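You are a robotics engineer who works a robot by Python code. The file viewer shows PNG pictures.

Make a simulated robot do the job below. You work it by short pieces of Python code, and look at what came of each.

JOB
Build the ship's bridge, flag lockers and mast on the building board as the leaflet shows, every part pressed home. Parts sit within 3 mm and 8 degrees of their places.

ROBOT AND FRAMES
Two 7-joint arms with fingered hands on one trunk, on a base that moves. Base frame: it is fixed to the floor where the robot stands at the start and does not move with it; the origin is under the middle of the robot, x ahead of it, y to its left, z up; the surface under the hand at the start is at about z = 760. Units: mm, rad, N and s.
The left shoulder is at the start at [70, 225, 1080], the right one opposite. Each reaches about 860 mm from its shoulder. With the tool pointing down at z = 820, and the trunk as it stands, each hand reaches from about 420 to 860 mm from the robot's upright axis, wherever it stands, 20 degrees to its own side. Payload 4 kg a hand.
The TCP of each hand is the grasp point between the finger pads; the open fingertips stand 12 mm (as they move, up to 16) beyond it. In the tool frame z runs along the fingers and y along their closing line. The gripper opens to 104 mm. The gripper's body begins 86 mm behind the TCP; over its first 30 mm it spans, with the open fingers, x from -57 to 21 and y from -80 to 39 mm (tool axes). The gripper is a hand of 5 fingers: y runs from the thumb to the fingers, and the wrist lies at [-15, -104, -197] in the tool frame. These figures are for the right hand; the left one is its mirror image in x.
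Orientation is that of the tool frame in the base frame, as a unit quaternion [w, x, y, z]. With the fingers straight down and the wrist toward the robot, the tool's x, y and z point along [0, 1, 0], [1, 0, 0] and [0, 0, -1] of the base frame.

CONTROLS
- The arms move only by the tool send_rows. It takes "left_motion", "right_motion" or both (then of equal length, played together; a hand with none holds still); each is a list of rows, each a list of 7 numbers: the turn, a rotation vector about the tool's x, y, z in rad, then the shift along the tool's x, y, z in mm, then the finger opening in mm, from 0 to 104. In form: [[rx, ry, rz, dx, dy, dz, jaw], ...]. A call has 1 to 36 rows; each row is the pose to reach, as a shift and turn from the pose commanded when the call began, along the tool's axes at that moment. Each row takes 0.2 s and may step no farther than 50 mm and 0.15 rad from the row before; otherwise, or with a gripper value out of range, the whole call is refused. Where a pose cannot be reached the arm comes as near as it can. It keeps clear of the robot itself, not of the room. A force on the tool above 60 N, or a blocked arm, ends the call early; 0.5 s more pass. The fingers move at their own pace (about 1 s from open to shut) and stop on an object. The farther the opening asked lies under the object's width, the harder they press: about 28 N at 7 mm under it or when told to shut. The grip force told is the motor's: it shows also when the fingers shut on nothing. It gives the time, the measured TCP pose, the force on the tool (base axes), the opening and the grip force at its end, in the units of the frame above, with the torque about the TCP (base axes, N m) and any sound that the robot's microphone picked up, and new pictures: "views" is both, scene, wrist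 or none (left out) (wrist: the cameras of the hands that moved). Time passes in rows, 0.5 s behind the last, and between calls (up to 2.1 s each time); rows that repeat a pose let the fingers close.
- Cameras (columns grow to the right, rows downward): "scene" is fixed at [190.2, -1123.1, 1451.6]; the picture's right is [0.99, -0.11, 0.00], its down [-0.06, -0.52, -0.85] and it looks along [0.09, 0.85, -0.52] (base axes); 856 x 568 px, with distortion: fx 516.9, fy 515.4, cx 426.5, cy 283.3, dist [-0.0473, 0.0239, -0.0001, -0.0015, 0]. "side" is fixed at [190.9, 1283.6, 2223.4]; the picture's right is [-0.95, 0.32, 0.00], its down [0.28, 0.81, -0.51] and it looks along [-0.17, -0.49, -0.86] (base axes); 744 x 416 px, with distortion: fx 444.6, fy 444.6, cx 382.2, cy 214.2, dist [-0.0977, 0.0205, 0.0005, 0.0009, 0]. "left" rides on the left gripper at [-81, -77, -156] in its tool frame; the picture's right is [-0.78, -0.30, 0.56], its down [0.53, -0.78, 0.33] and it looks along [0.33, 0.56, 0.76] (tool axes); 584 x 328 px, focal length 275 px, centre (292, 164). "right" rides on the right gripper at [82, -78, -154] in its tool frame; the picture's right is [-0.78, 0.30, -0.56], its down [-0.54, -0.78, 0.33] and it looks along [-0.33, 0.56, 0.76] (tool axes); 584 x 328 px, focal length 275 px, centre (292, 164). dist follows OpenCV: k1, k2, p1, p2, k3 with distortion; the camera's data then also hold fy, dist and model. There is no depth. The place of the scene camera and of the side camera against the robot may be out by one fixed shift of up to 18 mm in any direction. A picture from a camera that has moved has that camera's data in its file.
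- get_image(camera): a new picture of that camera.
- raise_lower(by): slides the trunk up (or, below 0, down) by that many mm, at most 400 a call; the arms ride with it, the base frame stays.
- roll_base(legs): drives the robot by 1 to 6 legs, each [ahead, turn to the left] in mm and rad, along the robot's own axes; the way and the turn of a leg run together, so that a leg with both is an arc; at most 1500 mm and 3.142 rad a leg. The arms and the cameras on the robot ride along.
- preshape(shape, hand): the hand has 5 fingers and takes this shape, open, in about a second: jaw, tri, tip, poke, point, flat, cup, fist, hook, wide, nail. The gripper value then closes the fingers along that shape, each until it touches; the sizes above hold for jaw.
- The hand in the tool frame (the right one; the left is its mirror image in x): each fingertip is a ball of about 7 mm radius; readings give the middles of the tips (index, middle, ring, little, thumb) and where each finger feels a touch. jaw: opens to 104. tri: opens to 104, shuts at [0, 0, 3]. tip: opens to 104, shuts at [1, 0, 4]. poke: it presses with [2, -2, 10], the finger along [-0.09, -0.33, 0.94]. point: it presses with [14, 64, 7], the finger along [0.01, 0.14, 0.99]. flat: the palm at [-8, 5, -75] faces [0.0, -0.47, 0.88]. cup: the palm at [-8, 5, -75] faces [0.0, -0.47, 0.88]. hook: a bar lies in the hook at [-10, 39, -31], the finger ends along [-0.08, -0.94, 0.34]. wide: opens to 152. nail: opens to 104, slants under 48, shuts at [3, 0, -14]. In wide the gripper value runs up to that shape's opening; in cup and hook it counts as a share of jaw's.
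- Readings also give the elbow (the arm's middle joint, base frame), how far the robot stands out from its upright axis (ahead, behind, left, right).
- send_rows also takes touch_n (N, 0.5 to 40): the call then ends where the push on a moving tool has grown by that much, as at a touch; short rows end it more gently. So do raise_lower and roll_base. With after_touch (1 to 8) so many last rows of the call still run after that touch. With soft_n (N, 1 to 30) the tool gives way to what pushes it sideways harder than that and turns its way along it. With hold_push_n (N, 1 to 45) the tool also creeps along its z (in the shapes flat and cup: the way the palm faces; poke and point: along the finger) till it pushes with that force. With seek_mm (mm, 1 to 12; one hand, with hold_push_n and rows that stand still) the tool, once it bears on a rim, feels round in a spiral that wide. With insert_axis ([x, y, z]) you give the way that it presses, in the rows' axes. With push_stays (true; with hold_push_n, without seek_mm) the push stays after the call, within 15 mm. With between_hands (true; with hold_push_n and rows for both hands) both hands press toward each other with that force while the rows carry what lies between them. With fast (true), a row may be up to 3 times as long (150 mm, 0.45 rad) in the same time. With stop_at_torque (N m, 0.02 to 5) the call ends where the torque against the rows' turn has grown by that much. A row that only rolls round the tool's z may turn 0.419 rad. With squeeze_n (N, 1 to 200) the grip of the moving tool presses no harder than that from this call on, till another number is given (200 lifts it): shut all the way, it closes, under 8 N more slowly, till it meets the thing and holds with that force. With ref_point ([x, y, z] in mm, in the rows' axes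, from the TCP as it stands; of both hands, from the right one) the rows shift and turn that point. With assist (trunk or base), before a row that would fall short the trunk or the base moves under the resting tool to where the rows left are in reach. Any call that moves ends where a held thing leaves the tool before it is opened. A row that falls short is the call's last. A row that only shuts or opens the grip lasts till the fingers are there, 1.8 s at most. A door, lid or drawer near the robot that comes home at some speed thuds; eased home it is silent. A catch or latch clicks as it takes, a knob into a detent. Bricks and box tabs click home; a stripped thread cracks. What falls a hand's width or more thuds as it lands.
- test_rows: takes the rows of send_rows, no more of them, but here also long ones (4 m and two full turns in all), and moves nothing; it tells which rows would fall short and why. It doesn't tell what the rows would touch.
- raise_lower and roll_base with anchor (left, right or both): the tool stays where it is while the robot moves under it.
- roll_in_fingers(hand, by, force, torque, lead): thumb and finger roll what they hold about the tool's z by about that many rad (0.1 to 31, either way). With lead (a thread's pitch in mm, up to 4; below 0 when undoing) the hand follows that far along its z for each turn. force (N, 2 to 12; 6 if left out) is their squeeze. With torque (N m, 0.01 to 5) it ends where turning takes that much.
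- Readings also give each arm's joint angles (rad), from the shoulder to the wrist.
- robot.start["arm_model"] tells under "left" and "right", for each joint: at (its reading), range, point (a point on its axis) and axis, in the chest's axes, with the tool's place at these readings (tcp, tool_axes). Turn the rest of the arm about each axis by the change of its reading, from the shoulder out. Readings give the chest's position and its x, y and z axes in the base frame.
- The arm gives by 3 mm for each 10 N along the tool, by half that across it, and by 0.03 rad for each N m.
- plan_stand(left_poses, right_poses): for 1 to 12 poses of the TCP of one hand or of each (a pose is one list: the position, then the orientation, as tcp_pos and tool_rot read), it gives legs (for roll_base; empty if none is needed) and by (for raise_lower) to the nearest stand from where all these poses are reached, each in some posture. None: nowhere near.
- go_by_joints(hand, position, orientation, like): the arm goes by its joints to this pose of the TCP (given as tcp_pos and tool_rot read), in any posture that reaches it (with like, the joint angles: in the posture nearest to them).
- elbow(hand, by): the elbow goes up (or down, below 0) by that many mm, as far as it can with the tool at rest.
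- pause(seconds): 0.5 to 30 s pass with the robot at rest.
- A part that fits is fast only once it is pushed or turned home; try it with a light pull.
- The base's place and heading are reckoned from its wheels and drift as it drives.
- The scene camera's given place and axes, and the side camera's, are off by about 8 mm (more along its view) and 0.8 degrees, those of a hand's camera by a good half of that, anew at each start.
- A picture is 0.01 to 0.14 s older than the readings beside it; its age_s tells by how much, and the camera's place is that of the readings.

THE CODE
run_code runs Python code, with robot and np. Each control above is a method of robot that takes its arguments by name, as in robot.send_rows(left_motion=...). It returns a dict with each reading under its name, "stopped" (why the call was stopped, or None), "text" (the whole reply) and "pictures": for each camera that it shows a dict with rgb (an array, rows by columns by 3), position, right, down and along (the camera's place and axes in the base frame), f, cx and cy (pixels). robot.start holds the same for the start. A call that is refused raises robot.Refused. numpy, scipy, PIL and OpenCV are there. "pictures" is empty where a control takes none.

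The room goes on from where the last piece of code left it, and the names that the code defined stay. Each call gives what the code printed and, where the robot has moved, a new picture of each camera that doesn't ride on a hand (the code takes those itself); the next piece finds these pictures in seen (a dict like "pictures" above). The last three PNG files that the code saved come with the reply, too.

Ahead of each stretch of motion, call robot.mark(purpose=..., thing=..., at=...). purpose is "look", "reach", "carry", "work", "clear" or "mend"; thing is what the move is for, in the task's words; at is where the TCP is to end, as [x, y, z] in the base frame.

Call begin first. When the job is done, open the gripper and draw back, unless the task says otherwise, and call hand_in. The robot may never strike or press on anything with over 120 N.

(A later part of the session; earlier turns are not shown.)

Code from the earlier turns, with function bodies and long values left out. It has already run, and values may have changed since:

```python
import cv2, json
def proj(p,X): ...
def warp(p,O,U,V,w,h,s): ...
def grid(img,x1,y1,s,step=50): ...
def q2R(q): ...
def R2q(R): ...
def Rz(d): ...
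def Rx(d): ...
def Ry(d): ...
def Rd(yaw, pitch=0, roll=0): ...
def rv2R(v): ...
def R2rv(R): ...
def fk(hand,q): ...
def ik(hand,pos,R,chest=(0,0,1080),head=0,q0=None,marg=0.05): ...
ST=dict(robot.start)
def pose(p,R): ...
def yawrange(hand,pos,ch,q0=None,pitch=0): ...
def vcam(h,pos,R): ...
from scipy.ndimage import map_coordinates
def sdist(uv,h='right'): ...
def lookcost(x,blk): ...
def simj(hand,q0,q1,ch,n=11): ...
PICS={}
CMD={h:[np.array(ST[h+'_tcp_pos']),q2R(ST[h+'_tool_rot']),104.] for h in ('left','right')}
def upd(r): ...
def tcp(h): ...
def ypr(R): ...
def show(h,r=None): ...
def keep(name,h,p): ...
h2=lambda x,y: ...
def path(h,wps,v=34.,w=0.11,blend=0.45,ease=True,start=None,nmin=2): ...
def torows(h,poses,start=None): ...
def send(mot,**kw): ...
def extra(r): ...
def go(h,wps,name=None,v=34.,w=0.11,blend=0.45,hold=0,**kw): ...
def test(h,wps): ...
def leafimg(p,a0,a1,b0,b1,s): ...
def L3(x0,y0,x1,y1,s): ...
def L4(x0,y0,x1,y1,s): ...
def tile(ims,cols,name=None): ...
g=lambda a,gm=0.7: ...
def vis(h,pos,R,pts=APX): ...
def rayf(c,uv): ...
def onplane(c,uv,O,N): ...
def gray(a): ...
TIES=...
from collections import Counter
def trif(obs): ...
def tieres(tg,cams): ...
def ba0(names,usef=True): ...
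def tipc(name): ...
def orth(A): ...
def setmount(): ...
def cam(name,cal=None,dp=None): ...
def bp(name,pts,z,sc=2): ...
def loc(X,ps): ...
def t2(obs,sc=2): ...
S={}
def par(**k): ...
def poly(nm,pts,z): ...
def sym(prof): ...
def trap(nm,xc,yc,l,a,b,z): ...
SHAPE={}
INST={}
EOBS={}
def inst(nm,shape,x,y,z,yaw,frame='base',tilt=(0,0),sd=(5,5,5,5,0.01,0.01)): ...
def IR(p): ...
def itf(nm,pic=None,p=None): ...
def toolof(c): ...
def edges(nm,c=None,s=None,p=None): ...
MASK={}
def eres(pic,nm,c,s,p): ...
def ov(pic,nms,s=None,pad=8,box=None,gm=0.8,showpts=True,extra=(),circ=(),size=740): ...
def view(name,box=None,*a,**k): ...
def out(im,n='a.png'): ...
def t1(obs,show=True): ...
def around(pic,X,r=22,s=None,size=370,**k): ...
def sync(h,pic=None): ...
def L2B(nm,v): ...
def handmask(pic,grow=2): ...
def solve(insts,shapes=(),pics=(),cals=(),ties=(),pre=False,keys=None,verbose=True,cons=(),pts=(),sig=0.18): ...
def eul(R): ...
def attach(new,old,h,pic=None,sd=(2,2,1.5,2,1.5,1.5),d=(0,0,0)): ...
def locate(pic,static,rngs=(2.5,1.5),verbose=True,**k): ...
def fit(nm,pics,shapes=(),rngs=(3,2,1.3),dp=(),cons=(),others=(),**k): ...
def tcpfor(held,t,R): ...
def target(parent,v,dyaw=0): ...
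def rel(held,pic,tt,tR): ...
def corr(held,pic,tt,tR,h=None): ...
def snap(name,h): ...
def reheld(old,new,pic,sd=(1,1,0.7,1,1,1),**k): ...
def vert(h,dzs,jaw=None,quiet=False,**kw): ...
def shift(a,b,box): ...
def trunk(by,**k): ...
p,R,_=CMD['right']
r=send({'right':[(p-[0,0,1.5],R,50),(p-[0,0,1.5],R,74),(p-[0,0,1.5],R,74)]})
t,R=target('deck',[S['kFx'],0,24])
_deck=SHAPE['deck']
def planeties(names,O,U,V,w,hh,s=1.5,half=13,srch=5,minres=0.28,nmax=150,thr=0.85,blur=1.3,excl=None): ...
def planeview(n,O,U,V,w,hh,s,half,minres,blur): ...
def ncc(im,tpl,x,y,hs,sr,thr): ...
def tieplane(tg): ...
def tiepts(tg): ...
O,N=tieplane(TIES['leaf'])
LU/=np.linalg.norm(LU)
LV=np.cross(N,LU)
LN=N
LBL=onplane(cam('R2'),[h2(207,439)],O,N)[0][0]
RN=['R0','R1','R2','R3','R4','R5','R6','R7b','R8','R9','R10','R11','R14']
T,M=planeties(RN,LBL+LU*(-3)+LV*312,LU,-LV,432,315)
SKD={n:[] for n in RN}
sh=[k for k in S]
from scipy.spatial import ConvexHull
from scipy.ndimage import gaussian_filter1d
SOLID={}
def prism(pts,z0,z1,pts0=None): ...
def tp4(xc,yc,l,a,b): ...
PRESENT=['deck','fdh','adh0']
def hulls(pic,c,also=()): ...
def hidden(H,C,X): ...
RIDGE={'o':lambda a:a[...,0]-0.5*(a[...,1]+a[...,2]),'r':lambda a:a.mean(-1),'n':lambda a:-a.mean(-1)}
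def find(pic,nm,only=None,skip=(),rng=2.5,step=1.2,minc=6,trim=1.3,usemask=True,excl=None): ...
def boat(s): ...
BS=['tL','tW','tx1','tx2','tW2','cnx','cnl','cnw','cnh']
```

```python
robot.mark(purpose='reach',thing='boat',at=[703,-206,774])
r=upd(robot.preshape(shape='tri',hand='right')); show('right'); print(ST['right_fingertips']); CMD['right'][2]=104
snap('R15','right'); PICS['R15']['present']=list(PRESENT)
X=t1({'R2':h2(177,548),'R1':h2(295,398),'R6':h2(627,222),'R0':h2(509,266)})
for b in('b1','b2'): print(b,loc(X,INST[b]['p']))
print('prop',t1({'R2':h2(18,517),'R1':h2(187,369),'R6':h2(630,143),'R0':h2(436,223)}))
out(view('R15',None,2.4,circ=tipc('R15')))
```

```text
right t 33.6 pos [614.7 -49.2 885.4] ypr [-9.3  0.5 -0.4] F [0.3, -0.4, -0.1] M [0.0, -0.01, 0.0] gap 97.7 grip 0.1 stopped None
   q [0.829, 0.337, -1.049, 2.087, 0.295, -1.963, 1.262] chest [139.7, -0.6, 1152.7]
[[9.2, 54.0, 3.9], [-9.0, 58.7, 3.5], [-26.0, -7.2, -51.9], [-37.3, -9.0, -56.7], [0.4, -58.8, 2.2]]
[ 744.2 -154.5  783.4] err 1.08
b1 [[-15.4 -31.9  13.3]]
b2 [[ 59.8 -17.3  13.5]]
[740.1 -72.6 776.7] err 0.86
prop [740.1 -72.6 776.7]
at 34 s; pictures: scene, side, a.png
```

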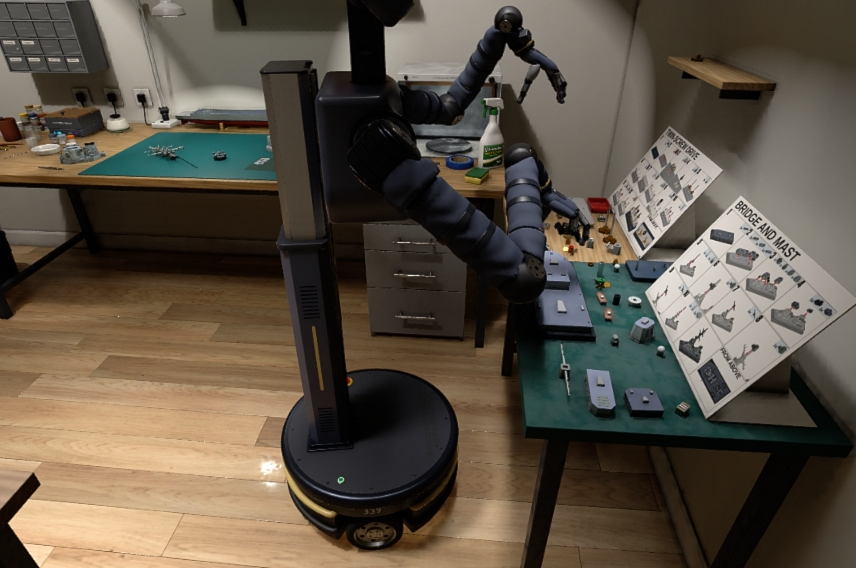

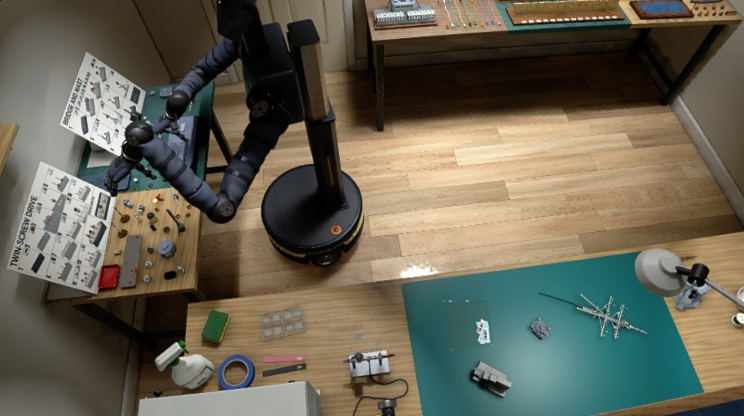

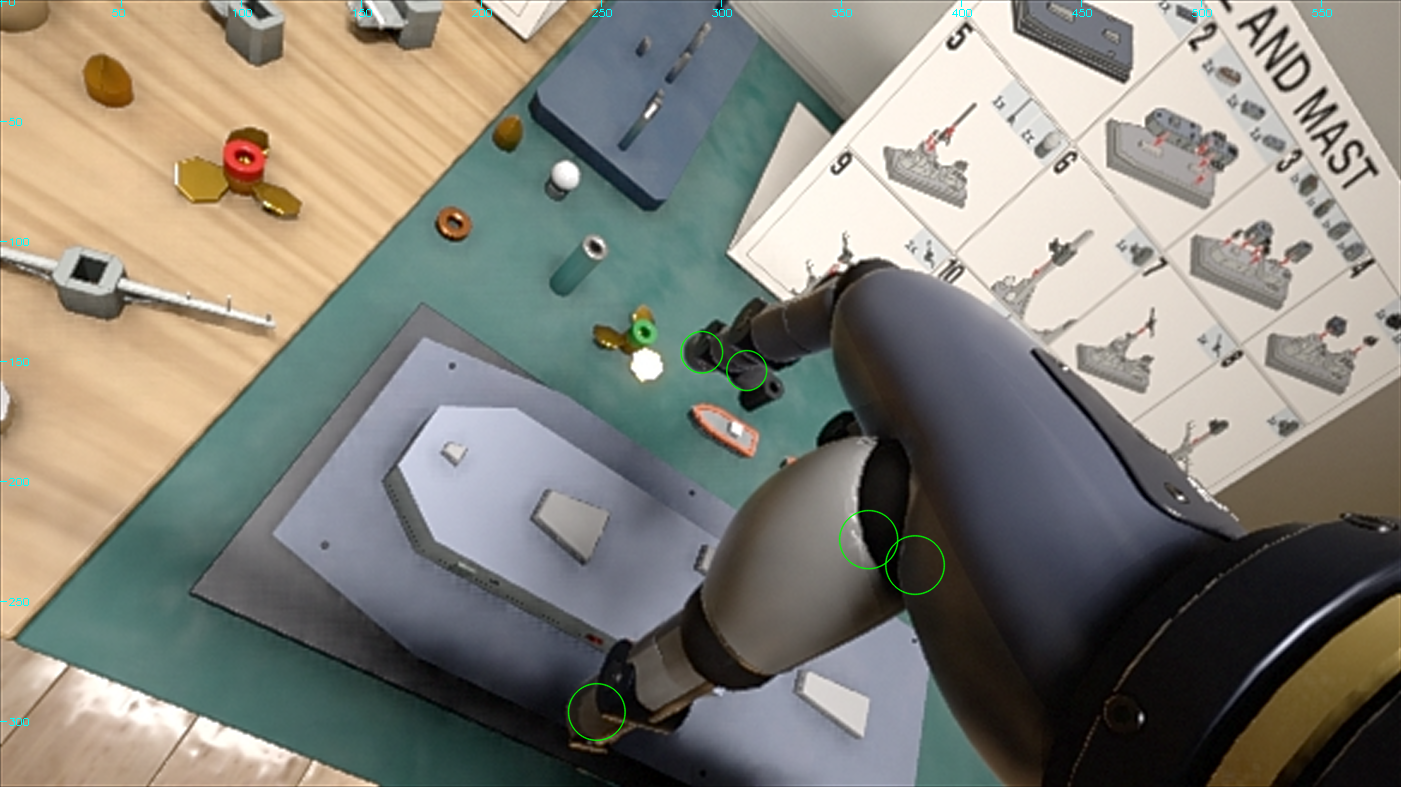

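```python
MOBS={}
def mapobs(pic):
    res=[]
    for nm,tg in TIES.items():
        if 'X' not in tg: continue
        O,U,V,w,hh,s,half,minres,blur=tg['args']; im,ok,_=planeview(pic,*tg['args']); c=cam(pic)
        for (x,y,tpl),X in zip(tg['REF'],tg['X']):
            if not ok[y,x]: continue
            d=ncc(im,tpl,x,y,tg['hs'],tg['sr'],tg['thr'])
            if d is not None: res.append(np.r_[X,proj(c,O+U*(x+d[0])/s+V*(y+d[1])/s)[0]])
    MOBS[pic]=np.array(res).reshape(-1,5); return MOBS[pic]
def mapcon(pic):
    m=MOBS[pic]
    def cn(s,ps,cams):
        if not len(m): return np.zeros(1)
        r=(proj(cams[pic],m[:,:3])-m[:,3:]).ravel()/0.2; return np.sign(r)*np.sqrt(4*np.log1p(r*r/4))/np.sqrt(1+len(m)/25)
    return cn
def locate(pic,static=None,rngs=(2.5,1.3),verbose=True,**k):
    static=static or [n for n in PICS[pic]['present'] if INST[n]['frame']=='base' and INST[n].get('mark',True)]
    mapobs(pic)
    if len(MOBS[pic])>5: solve([],pics=[pic],keys=[],cons=[mapcon(pic)],verbose=False); handmask(pic)
    for i,rg in enumerate(rngs):
        for nm in static: find(pic,nm,rng=rg,**k)
        solve([],pics=[pic],keys=[(pic,n) for n in static],cons=[mapcon(pic)],verbose=verbose and i==len(rngs)-1)
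    if verbose and len(MOBS[pic]): print('map',len(MOBS[pic]),np.median(abs(proj(cam(pic),MOBS[pic][:,:3])-MOBS[pic][:,3:])).round(2))
    handmask(pic)
    if verbose and 'cmd' in PICS[pic]: print('true-cmd',np.round(toolof(cam(pic))[0]-PICS[pic]['cmd'][0],2).tolist(),np.round(ypr(toolof(cam(pic))[1])-ypr(PICS[pic]['cmd'][1]),2).tolist())
SKIP={'deck':['F']}
def snap(name,h):
    p=keep(name,h,robot.get_image(camera=h)['pictures'][h])
    if h in CMD: p['cmd']=list(CMD[h]); handmask(name); p['present']=list(PRESENT); p['skip']={k:list(v) for k,v in SKIP.items()}
    return p
CNT={'right':15,'left':3}
def shot(h,loc_=True,**k):
    CNT[h]+=1; n=h[0].upper()+str(CNT[h]); snap(n,h)
    if loc_: locate(n,**k)
    return n
def full(pic,nms=None,s=2.4,name='a.png',**k):
    c=cam(pic); L=[e for nm in (nms if nms is not None else PICS[pic]['present']) for e in edges(nm,c if INST[nm]['frame']==c['hand'] else None).values() if min((e[0]-c['position'])@c['along'],(e[1]-c['position'])@c['along'])>30]
    out(view(pic,None,s,lines=L,**k),name)
PRESENT+=['b1','b2']; PICS['R15']['skip']=SKIP; locate('R15'); sync('right','R15')
gp=L2B('b2',[-5,0,0]); gp[2]=774.3; gy=INST['b2']['p'][3]-90
robot.mark(purpose='reach',thing='boat',at=gp.tolist())
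go('right',[(gp+[0,0,75],Rd(gy),40),(gp+[0,0,20],Rd(gy),29)],v=30)
print(ST['right_fingertips']); n=shot('right'); full(n,circ=tipc(n))
```

```text
d R15 [0.69, -0.78, 0.66, 0.42, -0.52, 0.22] sd [0.34, 0.26, 0.18, 0.09, 0.08, 0.1]
rms {'R15:deck': 0.06, 'R15:fdh': 0.08}
map 89 0.03
true-cmd [-1.3, 0.43, -1.47] [0.02, 0.18, 0.04]
right t 36.1 pos [ 703.1 -208.3  795.6] ypr [-23.5   0.1  -0.1] F [0.0, 0.2, -0.3] M [0.01, -0.01, -0.02] gap 28.4 grip 0.1 stopped None
   q [0.679, 0.618, -0.894, 1.81, 0.288, -1.559, 1.227] chest [139.7, -0.7, 1152.5]
  >> right joints allow a turn about the tool's z of: [0.698, -3.84]
[[8.3, 19.0, 3.1], [-9.1, 19.9, 3.4], [-24.9, -7.4, -56.2], [-36.1, -7.8, -62.9], [0.7, -15.9, 1.9]]
d R16 [-0.37, -0.13, 0.26, -0.27, 0.59, -0.64] sd [0.48, 0.34, 0.26, 0.1, 0.07, 0.09]
rms {'R16:deck': 0.21, 'R16:b1': 0.14, 'R16:b2': 0.15}
map 47 0.04
true-cmd [0.11, -0.39, 0.52] [-0.07, 0.1, -0.09]
at 36 s; pictures: scene, side, a.png
```

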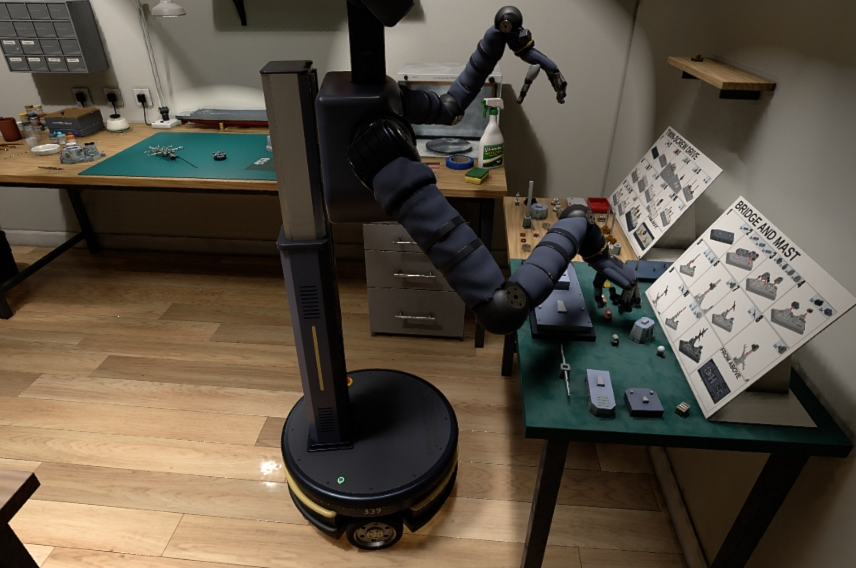

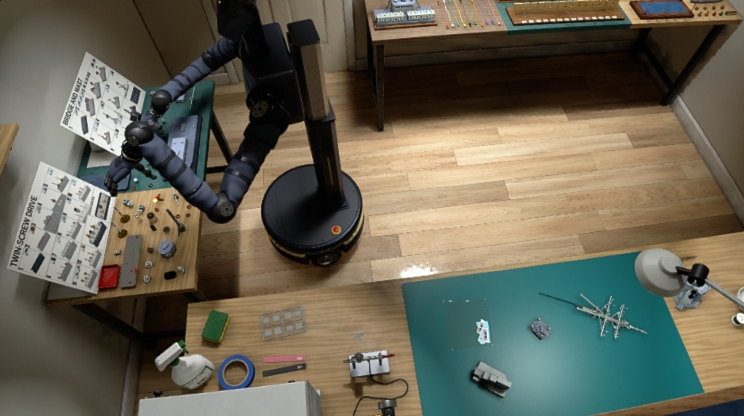

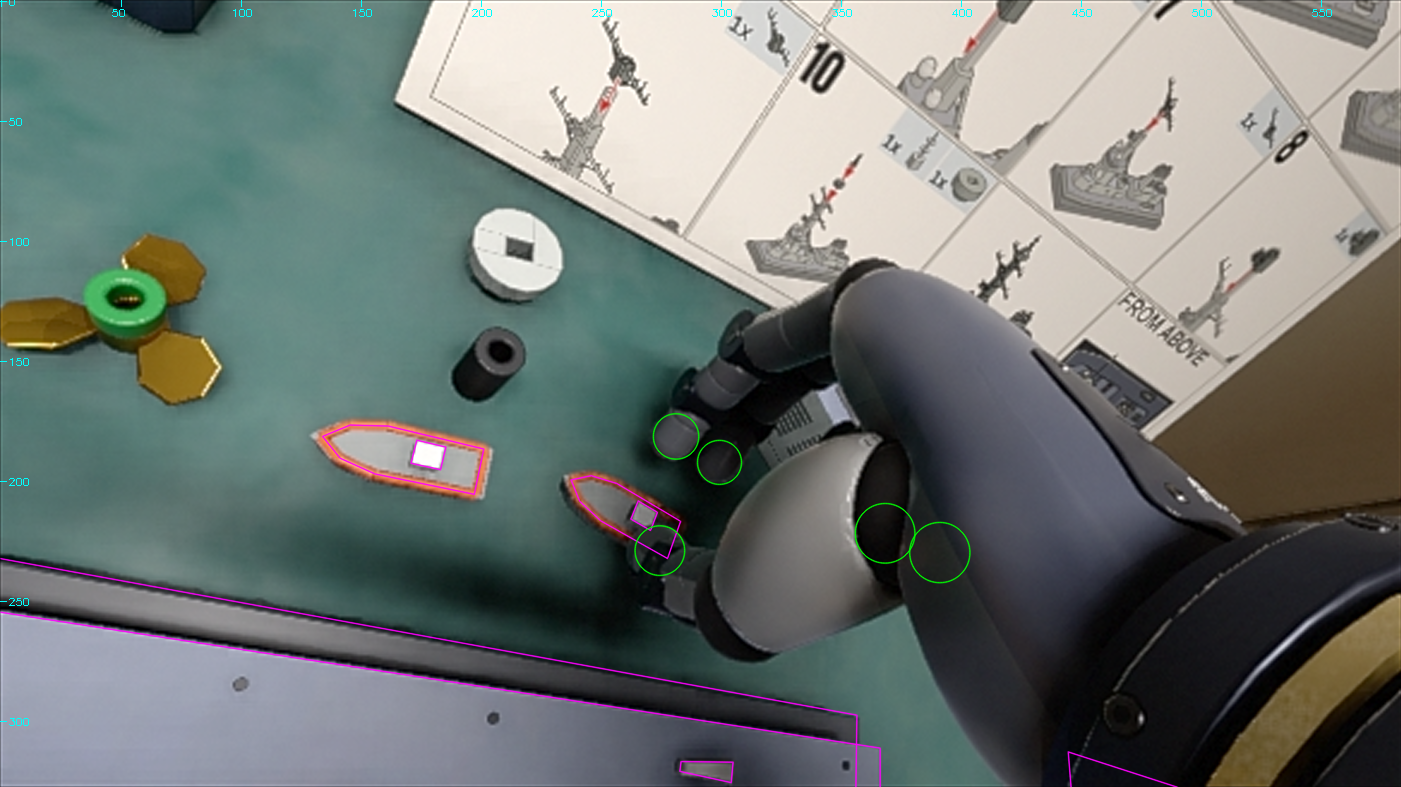

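```python
for it,rg in enumerate([2.5,1.3]):
    for p_ in ['R5','R6','R7b','R8','R16']: find(p_,'deck',rng=rg,trim=0.8)
    for b in('b1','b2'): find('R16',b,rng=rg)
    solve(['b1','b2'],BS+['kBx','kBl','kBa','kBb','kBh','kBy'],pics=['R16'],keys=[k for k in EOBS if k[1] in('b1','b2') or (k[1]=='deck')],cons=[mapcon('R16')],verbose=it==1)
def topview(pic,nm,z=0,rx=28,ry=14,s=14,gm=0.8,cx=0,cy=0):
    c=cam(pic); t,R=itf(nm,c if INST[nm]['frame']==c['hand'] else None)
    im=g(warp(c,t+R@[cx-rx,cy+ry,z],R[:,0],-R[:,1],2*rx,2*ry,s),gm)
    st=5 if s>=8 else 10
    for x in range(int(np.ceil((cx-rx)/st))*st,int(cx+rx)+1,st):
        u=int((x-cx+rx)*s); cv2.line(im,(u,0),(u,8),(0,255,255),1); cv2.putText(im,str(x),(u-8,20),0,0.35,(0,255,255),1); cv2.line(im,(u,int((cy+ry)*s)-3),(u,int((cy+ry)*s)+3),(255,0,255),1)
    for y in range(int(np.ceil((cy-ry)/st))*st,int(cy+ry)+1,st):
        u=int((cy+ry-y)*s); cv2.line(im,(0,u),(8,u),(0,255,255),1); cv2.putText(im,str(y),(10,u+4),0,0.35,(0,255,255),1); cv2.line(im,(int((rx-cx)*s)-3,u),(int((rx-cx)*s)+3,u),(255,0,255),1)
    cv2.putText(im,pic,(im.shape[1]-45,im.shape[0]-8),0,0.45,(255,255,255),1)
    return im
tile([topview('R16','b1',-1,s=13),topview('R2','b1',-1,s=13),topview('R16','deck',4,cx=-87,cy=-47,s=13),topview('R5','deck',4,cx=-87,cy=-47,s=13),topview('R6','deck',4,cx=-87,cy=47,s=13),topview('R16','deck',0,cx=-87,cy=-47,s=13)],2,'a.png')
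```

```text
i b1 [714.04, -135.99, 770.23, 83.91, 0.0, 0.0] sd [0.04, 0.07, 0.07, 0.1, 0.01, 0.01]
i b2 [704.41, -202.75, 770.04, 66.59, 0.0, 0.0] sd [0.04, 0.07, 0.06, 0.12, 0.01, 0.01]
d R16 [-0.57, 0.01, 0.54, -0.34, 0.45, -0.64] sd [0.5, 0.37, 0.27, 0.1, 0.09, 0.11]
tL=40.5(0.1) tW=13.6(0.0) tx1=6.2(0.2) tx2=15.3(0.2) tW2=9.1(0.2) cnx=-4.9(0.1) cnl=7.3(0.1) cnw=6.4(0.1) cnh=4.6(0.1) kBx=-87.7(0.1) kBl=14.9(0.1) kBa=4.5(0.1) kBb=2.4(0.1) kBh=4.0(0.1) kBy=46.9(0.0)
at 36 s; pictures: a.png
```

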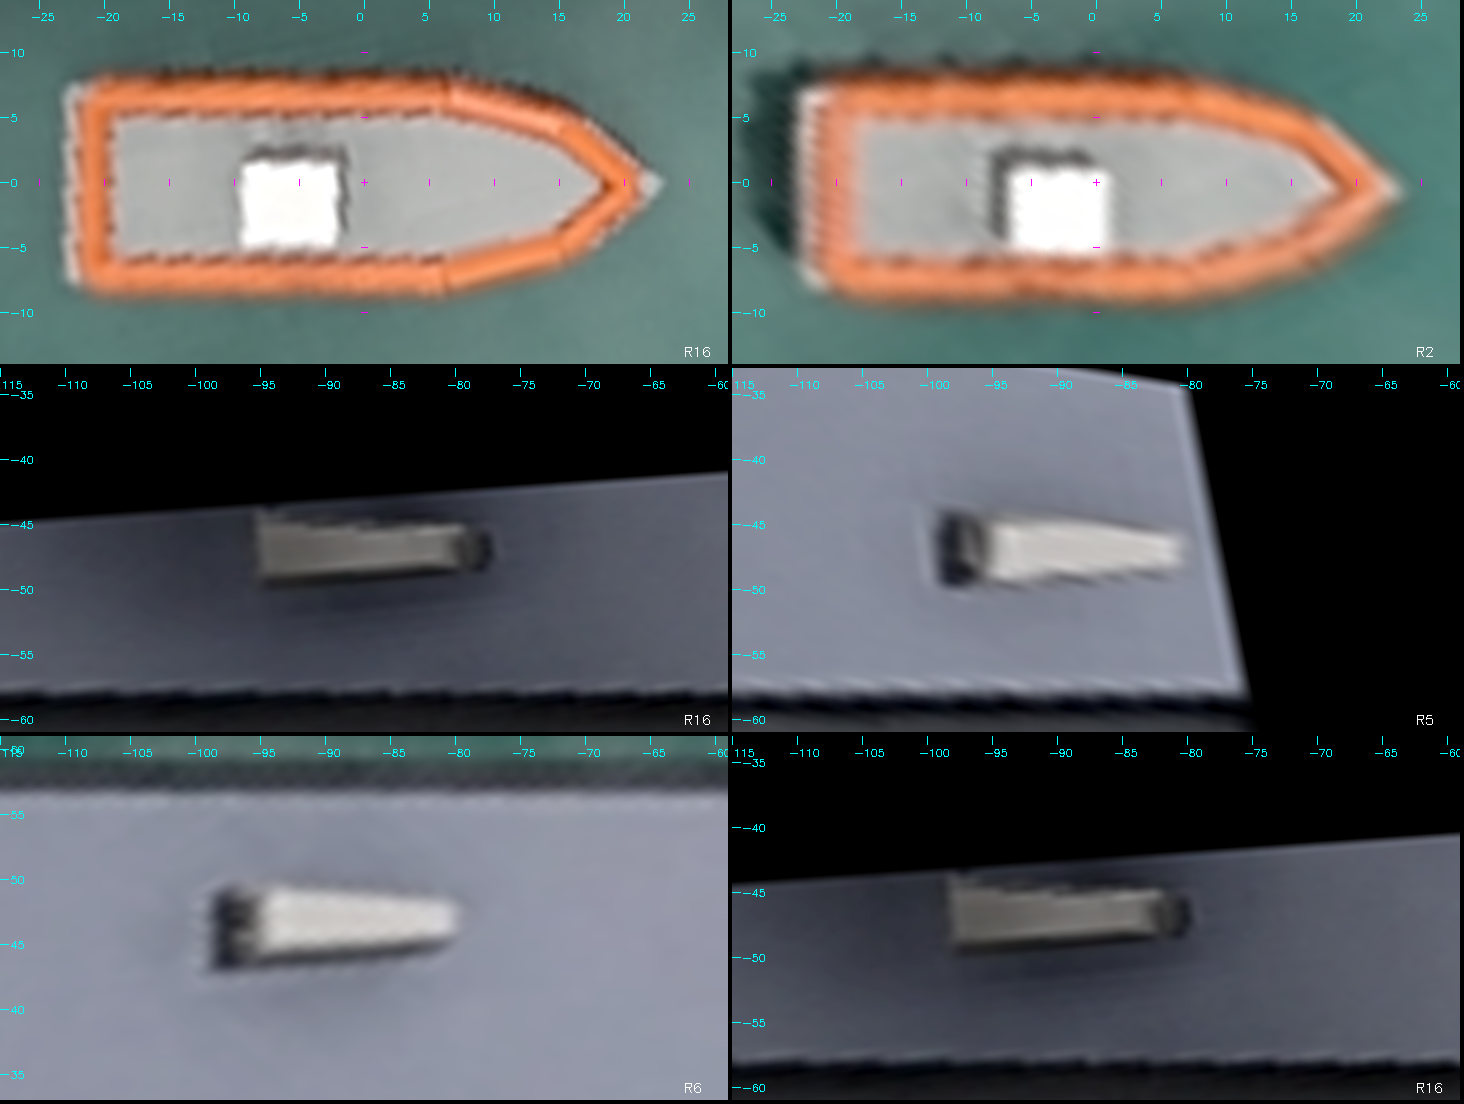

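```python
def tocmd(pic,pos,R):
    """commanded pose that puts the real tool at pos,R, going by the error seen in the picture"""
    tp_,tR_=toolof(cam(pic)); c=PICS[pic]['cmd']; D=R@tR_.T
    return np.array(pos)+D@(c[0]-tp_),D@c[1]
def grasp(h,pic,pos,R,sq,v=8,shut=0,touch=3):
    cp,cR=tocmd(pic,pos,R); j=CMD[h][2]
    r=send({h:path(h,[(cp,cR,j)],v=v)},touch_n=touch)
    if r['stopped']: show(h); sync(h); return r
    r=send({h:[(cp,cR,shut)]},squeeze_n=sq); show(h); extra(r); print('tips',ST[h+'_fingertips'],'touch',r.get(h+'_touch')); return r
gp=L2B('b2',[-5,0.5,0]); gp[2]=773.2; gy=INST['b2']['p'][3]-90
grasp('right','R16',gp,Rd(gy),14)
PRESENT.remove('b2'); n=shot('right'); attach('bH','b2','right',n,sd=(2,2,1,4,3,3)); fit('bH',[n]); t,R=itf('bH',cam(n)); print(t,eul(R))
out(ov(n,['bH'],pad=25,gm=0.6))
```

```text
right t 39.0 pos [ 702.1 -206.   773.5] ypr [-23.5  -0.    0. ] F [0.0, 0.0, -0.3] M [0.09, -0.04, -0.02] gap 10.1 grip 13.8 stopped None
   q [0.648, 0.609, -0.908, 1.777, 0.257, -1.511, 1.241] chest [139.7, -0.7, 1152.5]
  >> right joints allow a turn about the tool's z of: [0.873, -3.84]
tips [[7.9, 13.3, 4.5], [-8.9, 12.9, 3.8], [-25.2, -7.5, -60.3], [-35.9, -7.9, -67.3], [1.4, -11.9, 2.3]] touch [[8.6, 8.4, 2.8], [-9.0, 7.8, 2.9], None, None, [1.2, -7.8, 1.8]]
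d R17 [-1.85, -2.01, 0.7, -0.78, -0.61, -0.37] sd [0.45, 0.33, 0.25, 0.08, 0.06, 0.08]
rms {'R17:deck': 0.21, 'R17:b1': 0.1}
map 46 0.03
true-cmd [-0.29, -0.4, 0.62] [-0.1, 0.23, -0.18]
i bH [2.02, 4.41, -3.44, 88.1, 3.6, 0.69] sd [0.29, 0.26, 0.56, 0.39, 0.51, 0.88]
rms {'R17:bH': 0.12}
[ 705.2 -203.8  769.9] [64.6  3.7  0.6]
at 39 s; pictures: scene, side, a.png
```

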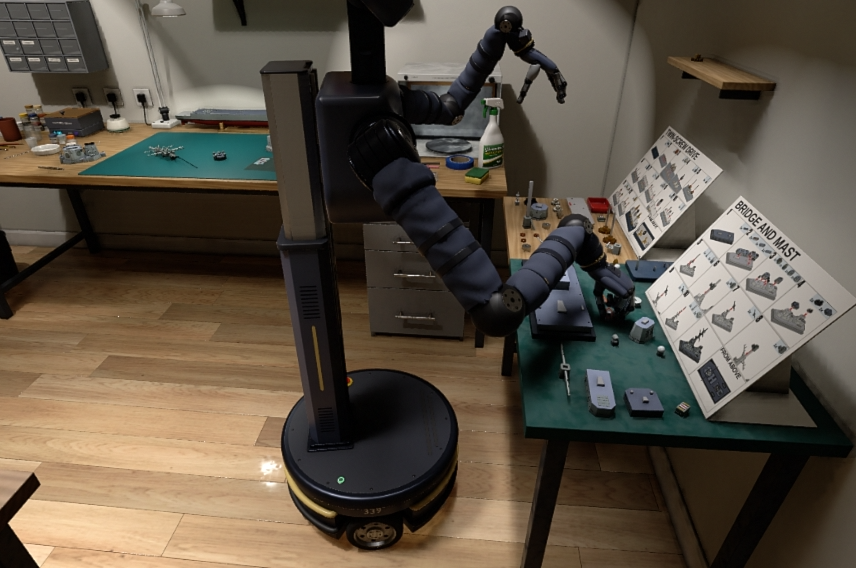

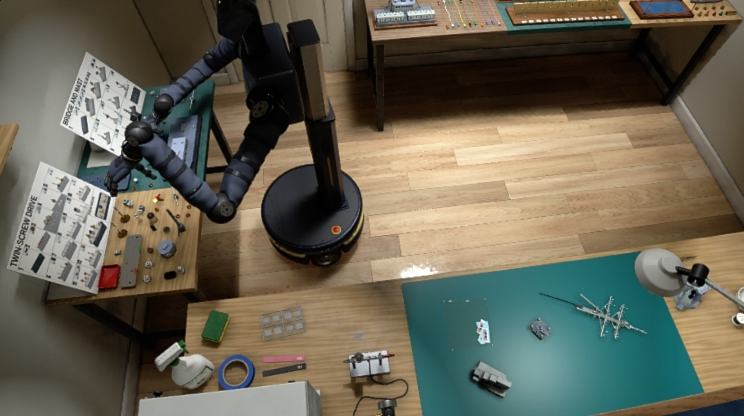

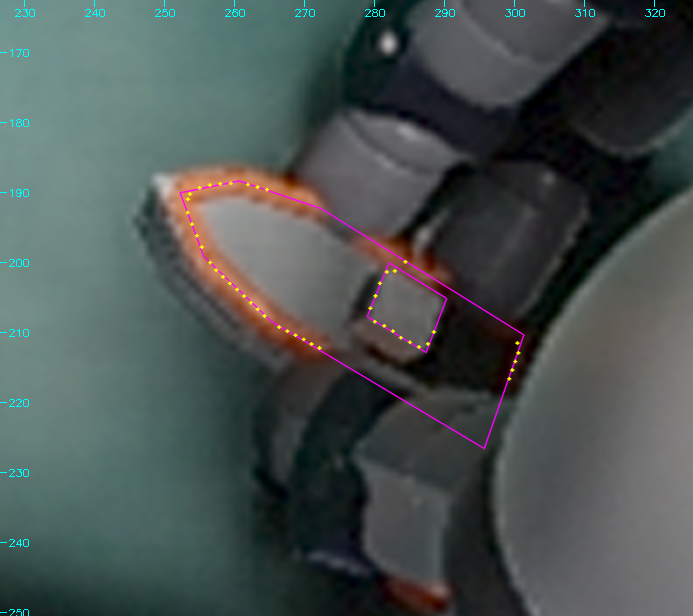

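```python
def avgpic(h,k=6):
    ps=[robot.get_image(camera=h)['pictures'][h] for _ in range(k)]
    A=np.array([p['rgb'] for p in ps],np.float32); d=[float(np.abs(cv2.GaussianBlur(a/a.mean()-A[-1]/A[-1].mean(),(0,0),1)).max()) for a in A]
    use=[i for i in range(k) if d[i]<0.2]; p=dict(ps[-1]); p['rgb']=np.clip(A[use].mean(0)+0.5,0,255).astype(np.uint8); p['n']=len(use)
    return p
def snap(name,h):
    p=keep(name,h,avgpic(h))
    if h in CMD: p['cmd']=list(CMD[h]); handmask(name); p['present']=list(PRESENT); p['skip']={k:list(v) for k,v in SKIP.items()}
    return p
t0=ST['time']; n=shot('right'); print(n,PICS[n]['n'])
attach('bH','b2','right',n,sd=(2,2,.4,4,.7,.7)); fit('bH',[n],usemask=False,excl=lambda p:(p[:,1]>213)|((p[:,0]>271)&(p[:,0]<277))|(p[:,0]>291)); t,R=itf('bH',cam(n)); print(t,eul(R))
tile([ov(n,['bH'],pad=15,gm=0.45),topview(n,'bH',0,gm=0.45,s=13)],2,'a.png')
```

```text
d R18 [-1.73, -1.94, 0.82, -0.76, -0.62, -0.33] sd [0.45, 0.33, 0.25, 0.08, 0.06, 0.08]
rms {'R18:deck': 0.19, 'R18:b1': 0.1}
map 46 0.04
true-cmd [-0.3, -0.4, 0.65] [-0.1, 0.22, -0.19]
R18 6
i bH [1.94, 4.69, -3.39, 89.72, -0.01, 0.52] sd [0.17, 0.16, 0.33, 0.39, 0.62, 0.45]
rms {'R18:bH': 0.12}
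[ 705.2 -203.5  769.9] [66.3  0.1  0.4]
at 39 s; pictures: a.png
```

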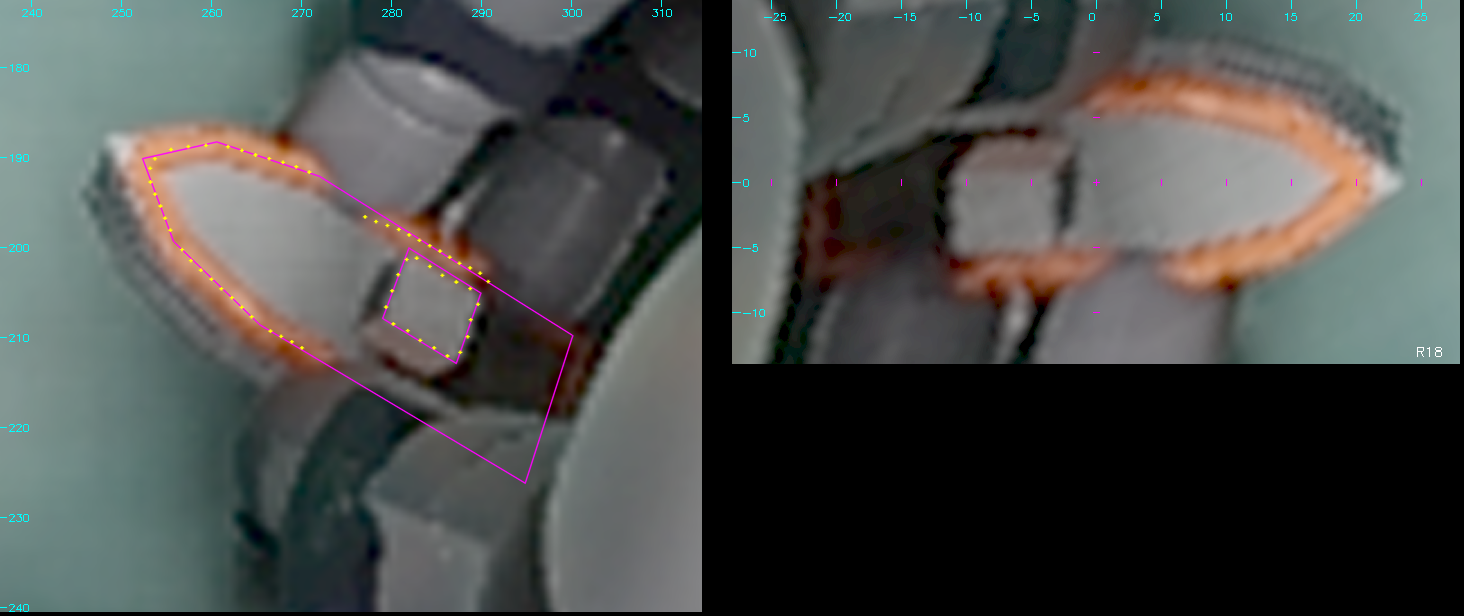

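```python
ZT=760.6
def carry(h,held,pic,tt,tR,hover,lift,via=(),over=18,v=30,w=0.11,**k):
    hp,hR=tcpfor(held,np.array(tt)+[0,0,hover],tR); sync_err=toolof(cam(pic))[0]-PICS[pic]['cmd'][0]
    p0=CMD[h][0].copy(); wp=[(np.r_[p0[:2],lift],None)]+list(via)+[(np.r_[hp[:2],max(hp[2]+over,k.pop('zmin',0))],hR),(hp,hR)]
    r=go(h,wp,v=v,w=w,**k); print('tips',ST[h+'_fingertips'],'touch',r.get(h+'_touch')); return r
tt,tR=target('deck',[S['kBx'],S['kBy'],770.04-ZT]); print(tt)
robot.mark(purpose='carry',thing='boat',at=tcpfor('bH',tt,tR)[0].tolist())
PRESENT.append('bH')
carry('right','bH','R18',tt,tR,7,835,over=20,v=26)
n=shot('right'); exb=lambda p:(p[:,1]>213)|((p[:,0]>271)&(p[:,0]<277))|(p[:,0]>291)
reheld('bH','bH2',n,sd=(1,1,.3,2,1,1),usemask=False,excl=exb); rel('bH2',n,tt,tR)
out(ov(n,['bH2','deck'],box=(150,120,400,300),s=5,gm=0.55))
```

```text
[ 541.6 -195.   803.3]
right t 41.8 pos [ 539.  -200.   812.2] ypr [-10.9   0.5   0. ] F [-0.7, 1.3, -0.1] M [0.0, -0.04, -0.03] gap 10.5 grip 13.9 stopped None
   q [0.415, 0.897, -0.932, 2.407, 0.229, -1.625, 1.309] chest [139.8, -0.7, 1153.2]
  >> right joints allow a turn about the tool's z of: [0.349, -4.538]
tips [[8.2, 11.6, 3.6], [-8.9, 12.0, 4.4], [-25.3, -3.9, -66.4], [-37.0, -6.4, -70.0], [-0.5, -12.2, 2.8]] touch [[8.1, 8.8, 2.8], [-9.0, 8.6, 2.8], None, None, [0.7, -6.9, 1.1]]
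d R19 [-1.54, -1.02, 0.03, -0.69, 1.26, -0.38] sd [0.35, 0.26, 0.26, 0.07, 0.08, 0.11]
rms {'R19:deck': 0.13, 'R19:fdh': 0.12, 'R19:b1': 0.07}
map 51 0.04
true-cmd [-0.56, 0.79, -1.67] [-0.12, 0.08, -0.08]
i bH2 [1.58, 4.27, -3.27, 90.4, -0.13, 0.16] sd [0.14, 0.14, 0.27, 0.46, 0.77, 0.51]
rms {'R19:bH2': 0.12}
part - target (target axes): [0.25, 1.05, 5.44] yaw,pitch,roll [0.56, -0.03, -0.43]
at 42 s; pictures: scene, side, a.png
```

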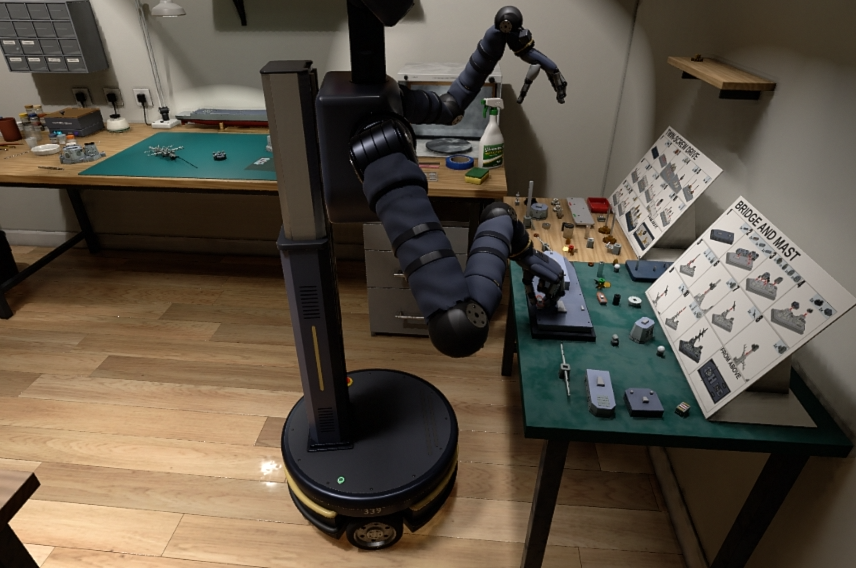

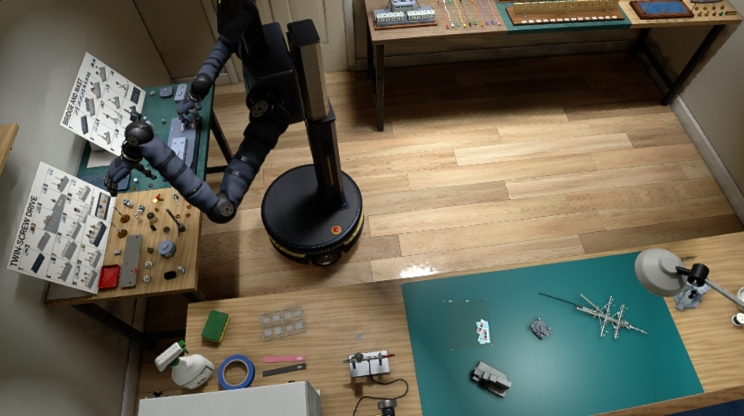

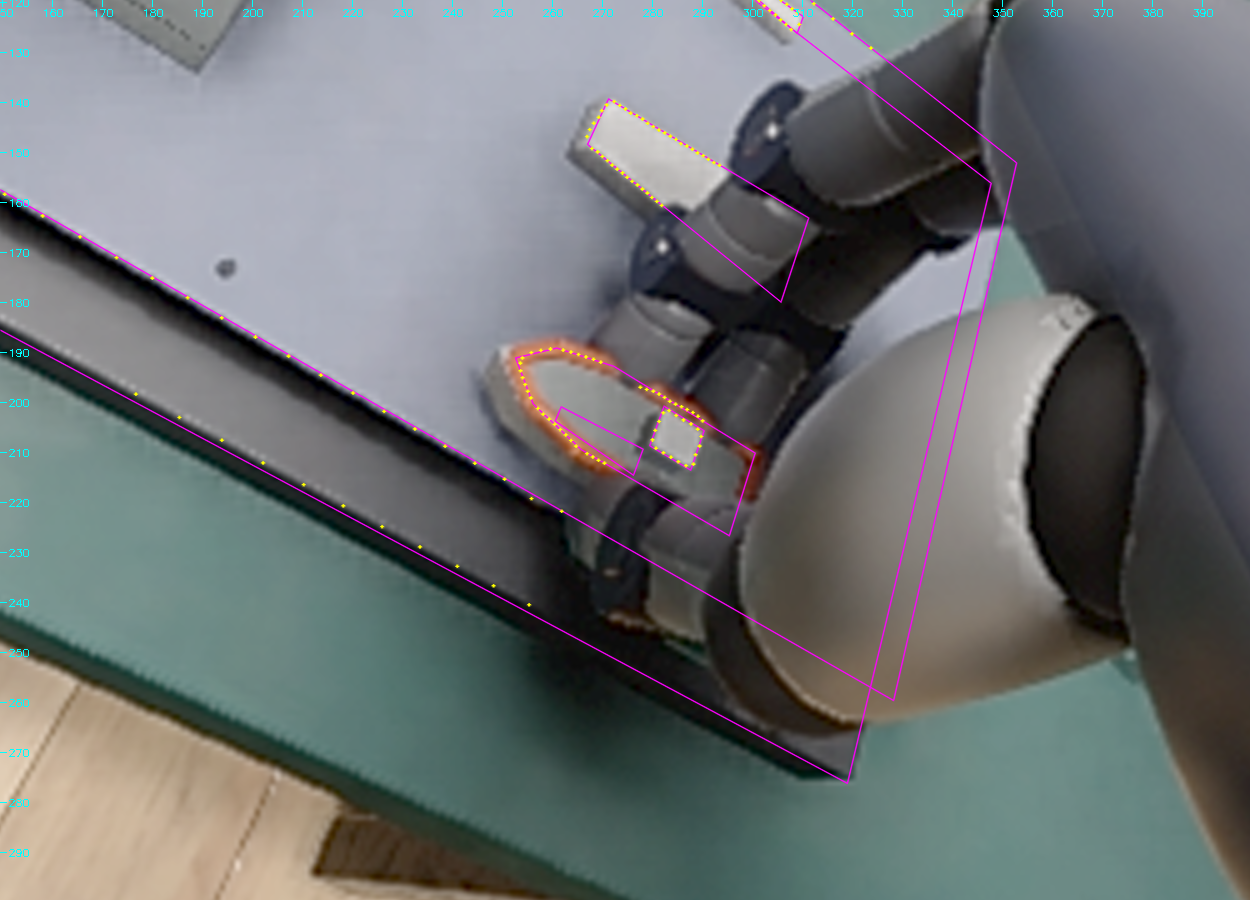

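```python
SKIP['deck']=['F','b']
for p_ in PICS.values():
    p_.setdefault('skip',{}); p_['skip']=dict(p_['skip']); p_['skip']['deck']=list(set(p_['skip'].get('deck',[])+['b']))
for k in EOBS:
    if k[1]=='deck': EOBS[k]={e:v for e,v in EOBS[k].items() if e[0]!='b'}
locate(n); d,e=rel('bH2',n,tt,tR)
def insert(h,held,pic,tt,tR,z0,touch=6,beyond=5,step=1.5,off=(0,0),**k):
    cp,cR=corr(held,pic,np.array(tt)+[0,0,z0]+tR@[off[0],off[1],0],tR); j=CMD[h][2]
    ps=path(h,[(cp,cR,j)],v=6,w=0.04,ease=False,nmin=1)+[(cp-[0,0,0.4],cR,j)]+[(cp-[0,0,d],cR,j) for d in np.arange(step+.4,z0+beyond+0.01,step)]
    z_before=tcp(h)[0][2]; t,_=itf(held,cam(pic))
    r=send({h:ps},touch_n=touch,**k); show(h); extra(r)
    left=(t[2]-tt[2])-(z_before-tcp(h)[0][2]); print('by the readings the part is %.1f above its seat'%left)
    if r['stopped']: CMD[h][0]=np.r_[cp[:2],cp[2]-(z0-left)]
    return r
robot.mark(purpose='work',thing='boat',at=tcpfor('bH2',tt,tR)[0].tolist())
r=insert('right','bH2',n,tt,tR,5.2)
```

```text
d R19 [-1.58, -1.14, 0.04, -0.65, 1.28, -0.46] sd [0.35, 0.27, 0.26, 0.07, 0.08, 0.11]
rms {'R19:deck': 0.09, 'R19:fdh': 0.11, 'R19:b1': 0.08}
map 52 0.05
true-cmd [-0.51, 0.79, -1.73] [-0.12, 0.08, -0.09]
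part - target (target axes): [0.26, 1.0, 5.38] yaw,pitch,roll [0.56, -0.03, -0.43]
right t 43.7 pos [ 539.8 -199.1  805.5] ypr [-11.4   0.1   0.2] F [0.5, 2.2, 3.8] M [-0.03, -0.01, -0.06] gap 10.5 grip 13.8 stopped None
   q [0.407, 0.894, -0.932, 2.386, 0.227, -1.609, 1.312] chest [139.5, -0.1, 1153.3]
  >> right joints allow a turn about the tool's z of: [0.524, -4.538]
  >> heard: snap
by the readings the part is -1.3 above its seat
at 44 s; pictures: scene, side
```

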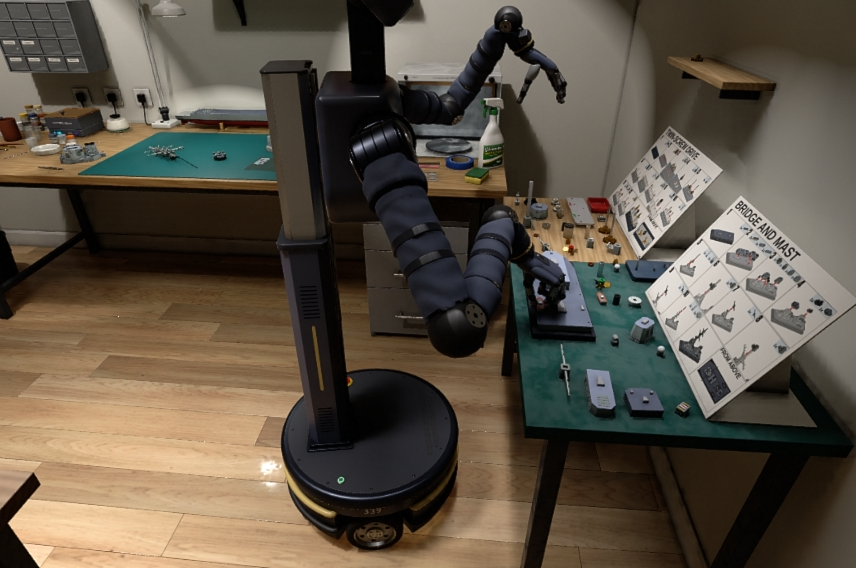

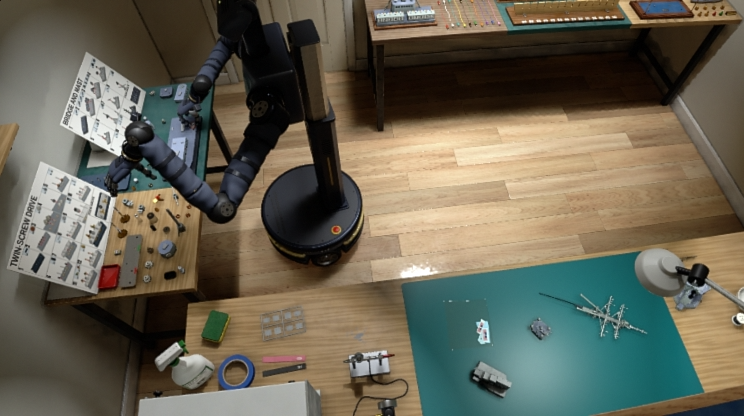

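```python
n=shot('right',verbose=False); reheld('bH2','bH3',n,sd=(1,1,1,2,1,1),usemask=False,excl=exb); rel('bH3',n,tt,tR)
r=vert('right',[2,3.8,3.8,3.8])
```

```text
i bH3 [1.19, 4.74, -2.41, 89.92, -0.3, -0.42] sd [0.26, 0.25, 0.51, 0.46, 0.79, 0.53]
rms {'R20:bH3': 0.12}
part - target (target axes): [0.39, -0.74, -0.39] yaw,pitch,roll [-0.42, -0.25, -0.65]
right t 44.6 pos [ 541.1 -199.4  806.9] F [1.1, 2.7, -3.0] mean [1.28, 3.34, -2.44] M [-0.01, -0.07, 0.0] gap 10.2 grip 14.1
at 45 s; pictures: scene, side
```

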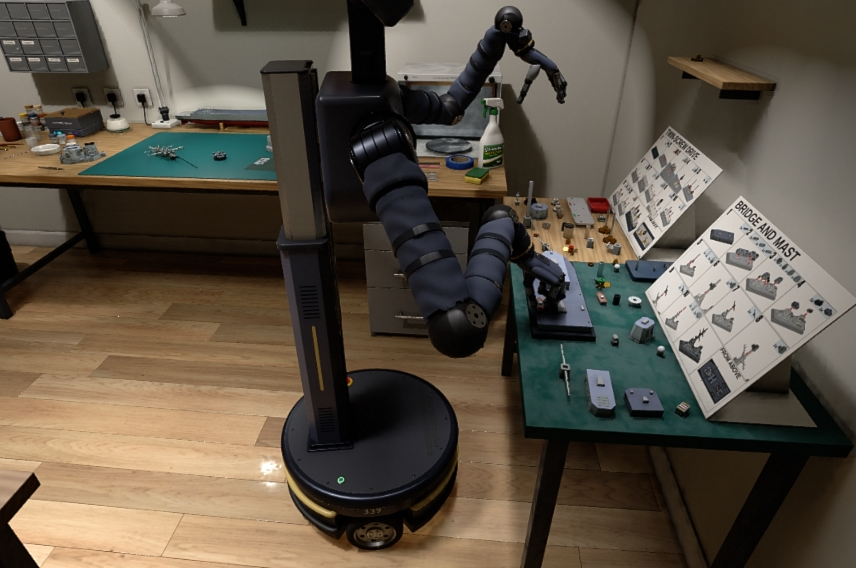

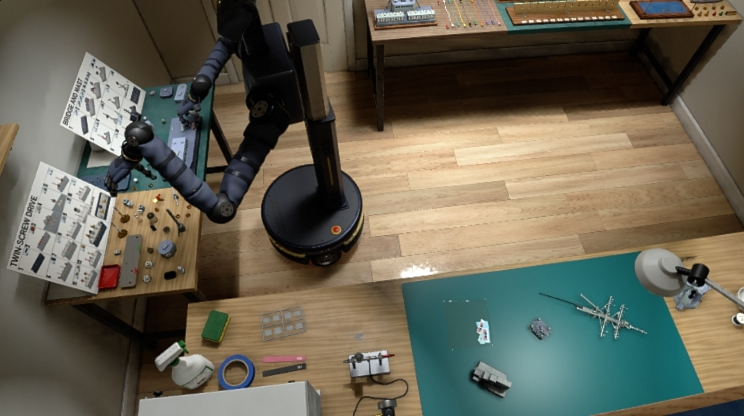

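```python
def seat(nm,shape,tt,tR,sd=(.7,.7,.7,.5,.05,.05)):
    inst(nm,shape,*tt,eul(tR)[0],sd=sd); PRESENT[:]=[p for p in PRESENT if INST[p]['frame']=='base']+[nm]
def release(h,jaw,wps,back=1.2,rows=2,**k):
    p,R,_=CMD[h]; p=p-[0,0,back]
    ps=[(p,R,jaw)]*rows+path(h,[(p+[0,0,k.pop('up',30)],R,jaw)]+list(wps),start=[p,R,jaw],v=k.pop('v',30),w=k.pop('w',0.11))
    r=send({h:ps},**k); show(h); extra(r); return r
seat('boatP','boat',tt,tR); SKIP['deck']=['F','b','P']
gp=L2B('b1',[1.5,-0.5,0]); gp[2]=773.2; gy=INST['b1']['p'][3]-90
robot.mark(purpose='clear',thing='boat',at=(CMD['right'][0]+[0,0,30]).tolist())
r=release('right',32,[(np.r_[gp[:2]-[25,8],860],Rd(gy),60)],rows=3,up=40)
robot.mark(purpose='reach',thing='boat',at=gp.tolist())
r=upd(robot.preshape(shape='tip',hand='right')); CMD['right'][2]=104; print(ST['right_fingertips'])
n=shot('right'); full(n,circ=tipc(n))
```

```text
right t 47.3 pos [ 691.4 -143.1  859.7] ypr [-6.5 -0.5 -0.4] F [-0.3, -1.0, 0.1] M [0.01, 0.01, 0.0] gap 58.6 grip 0.1 stopped None
   q [0.799, 0.571, -0.913, 1.927, 0.433, -1.616, 1.031] chest [139.1, -1.7, 1154.8]
  >> right joints allow a turn about the tool's z of: [1.92, -3.84]
[[0.8, 57.1, 2.9], [-9.1, -4.0, -42.3], [-25.0, -6.9, -56.2], [-37.4, -7.9, -62.2], [0.0, -58.8, 1.9]]
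d R21 [-1.05, -1.98, 1.19, -1.1, 0.48, -0.24] sd [0.36, 0.29, 0.21, 0.07, 0.07, 0.09]
rms {'R21:deck': 0.07, 'R21:fdh': 0.06, 'R21:b1': 0.08}
map 51 0.04
true-cmd [0.72, -0.38, -0.01] [-0.34, -0.22, -0.32]
at 52 s; pictures: scene, side, a.png
```

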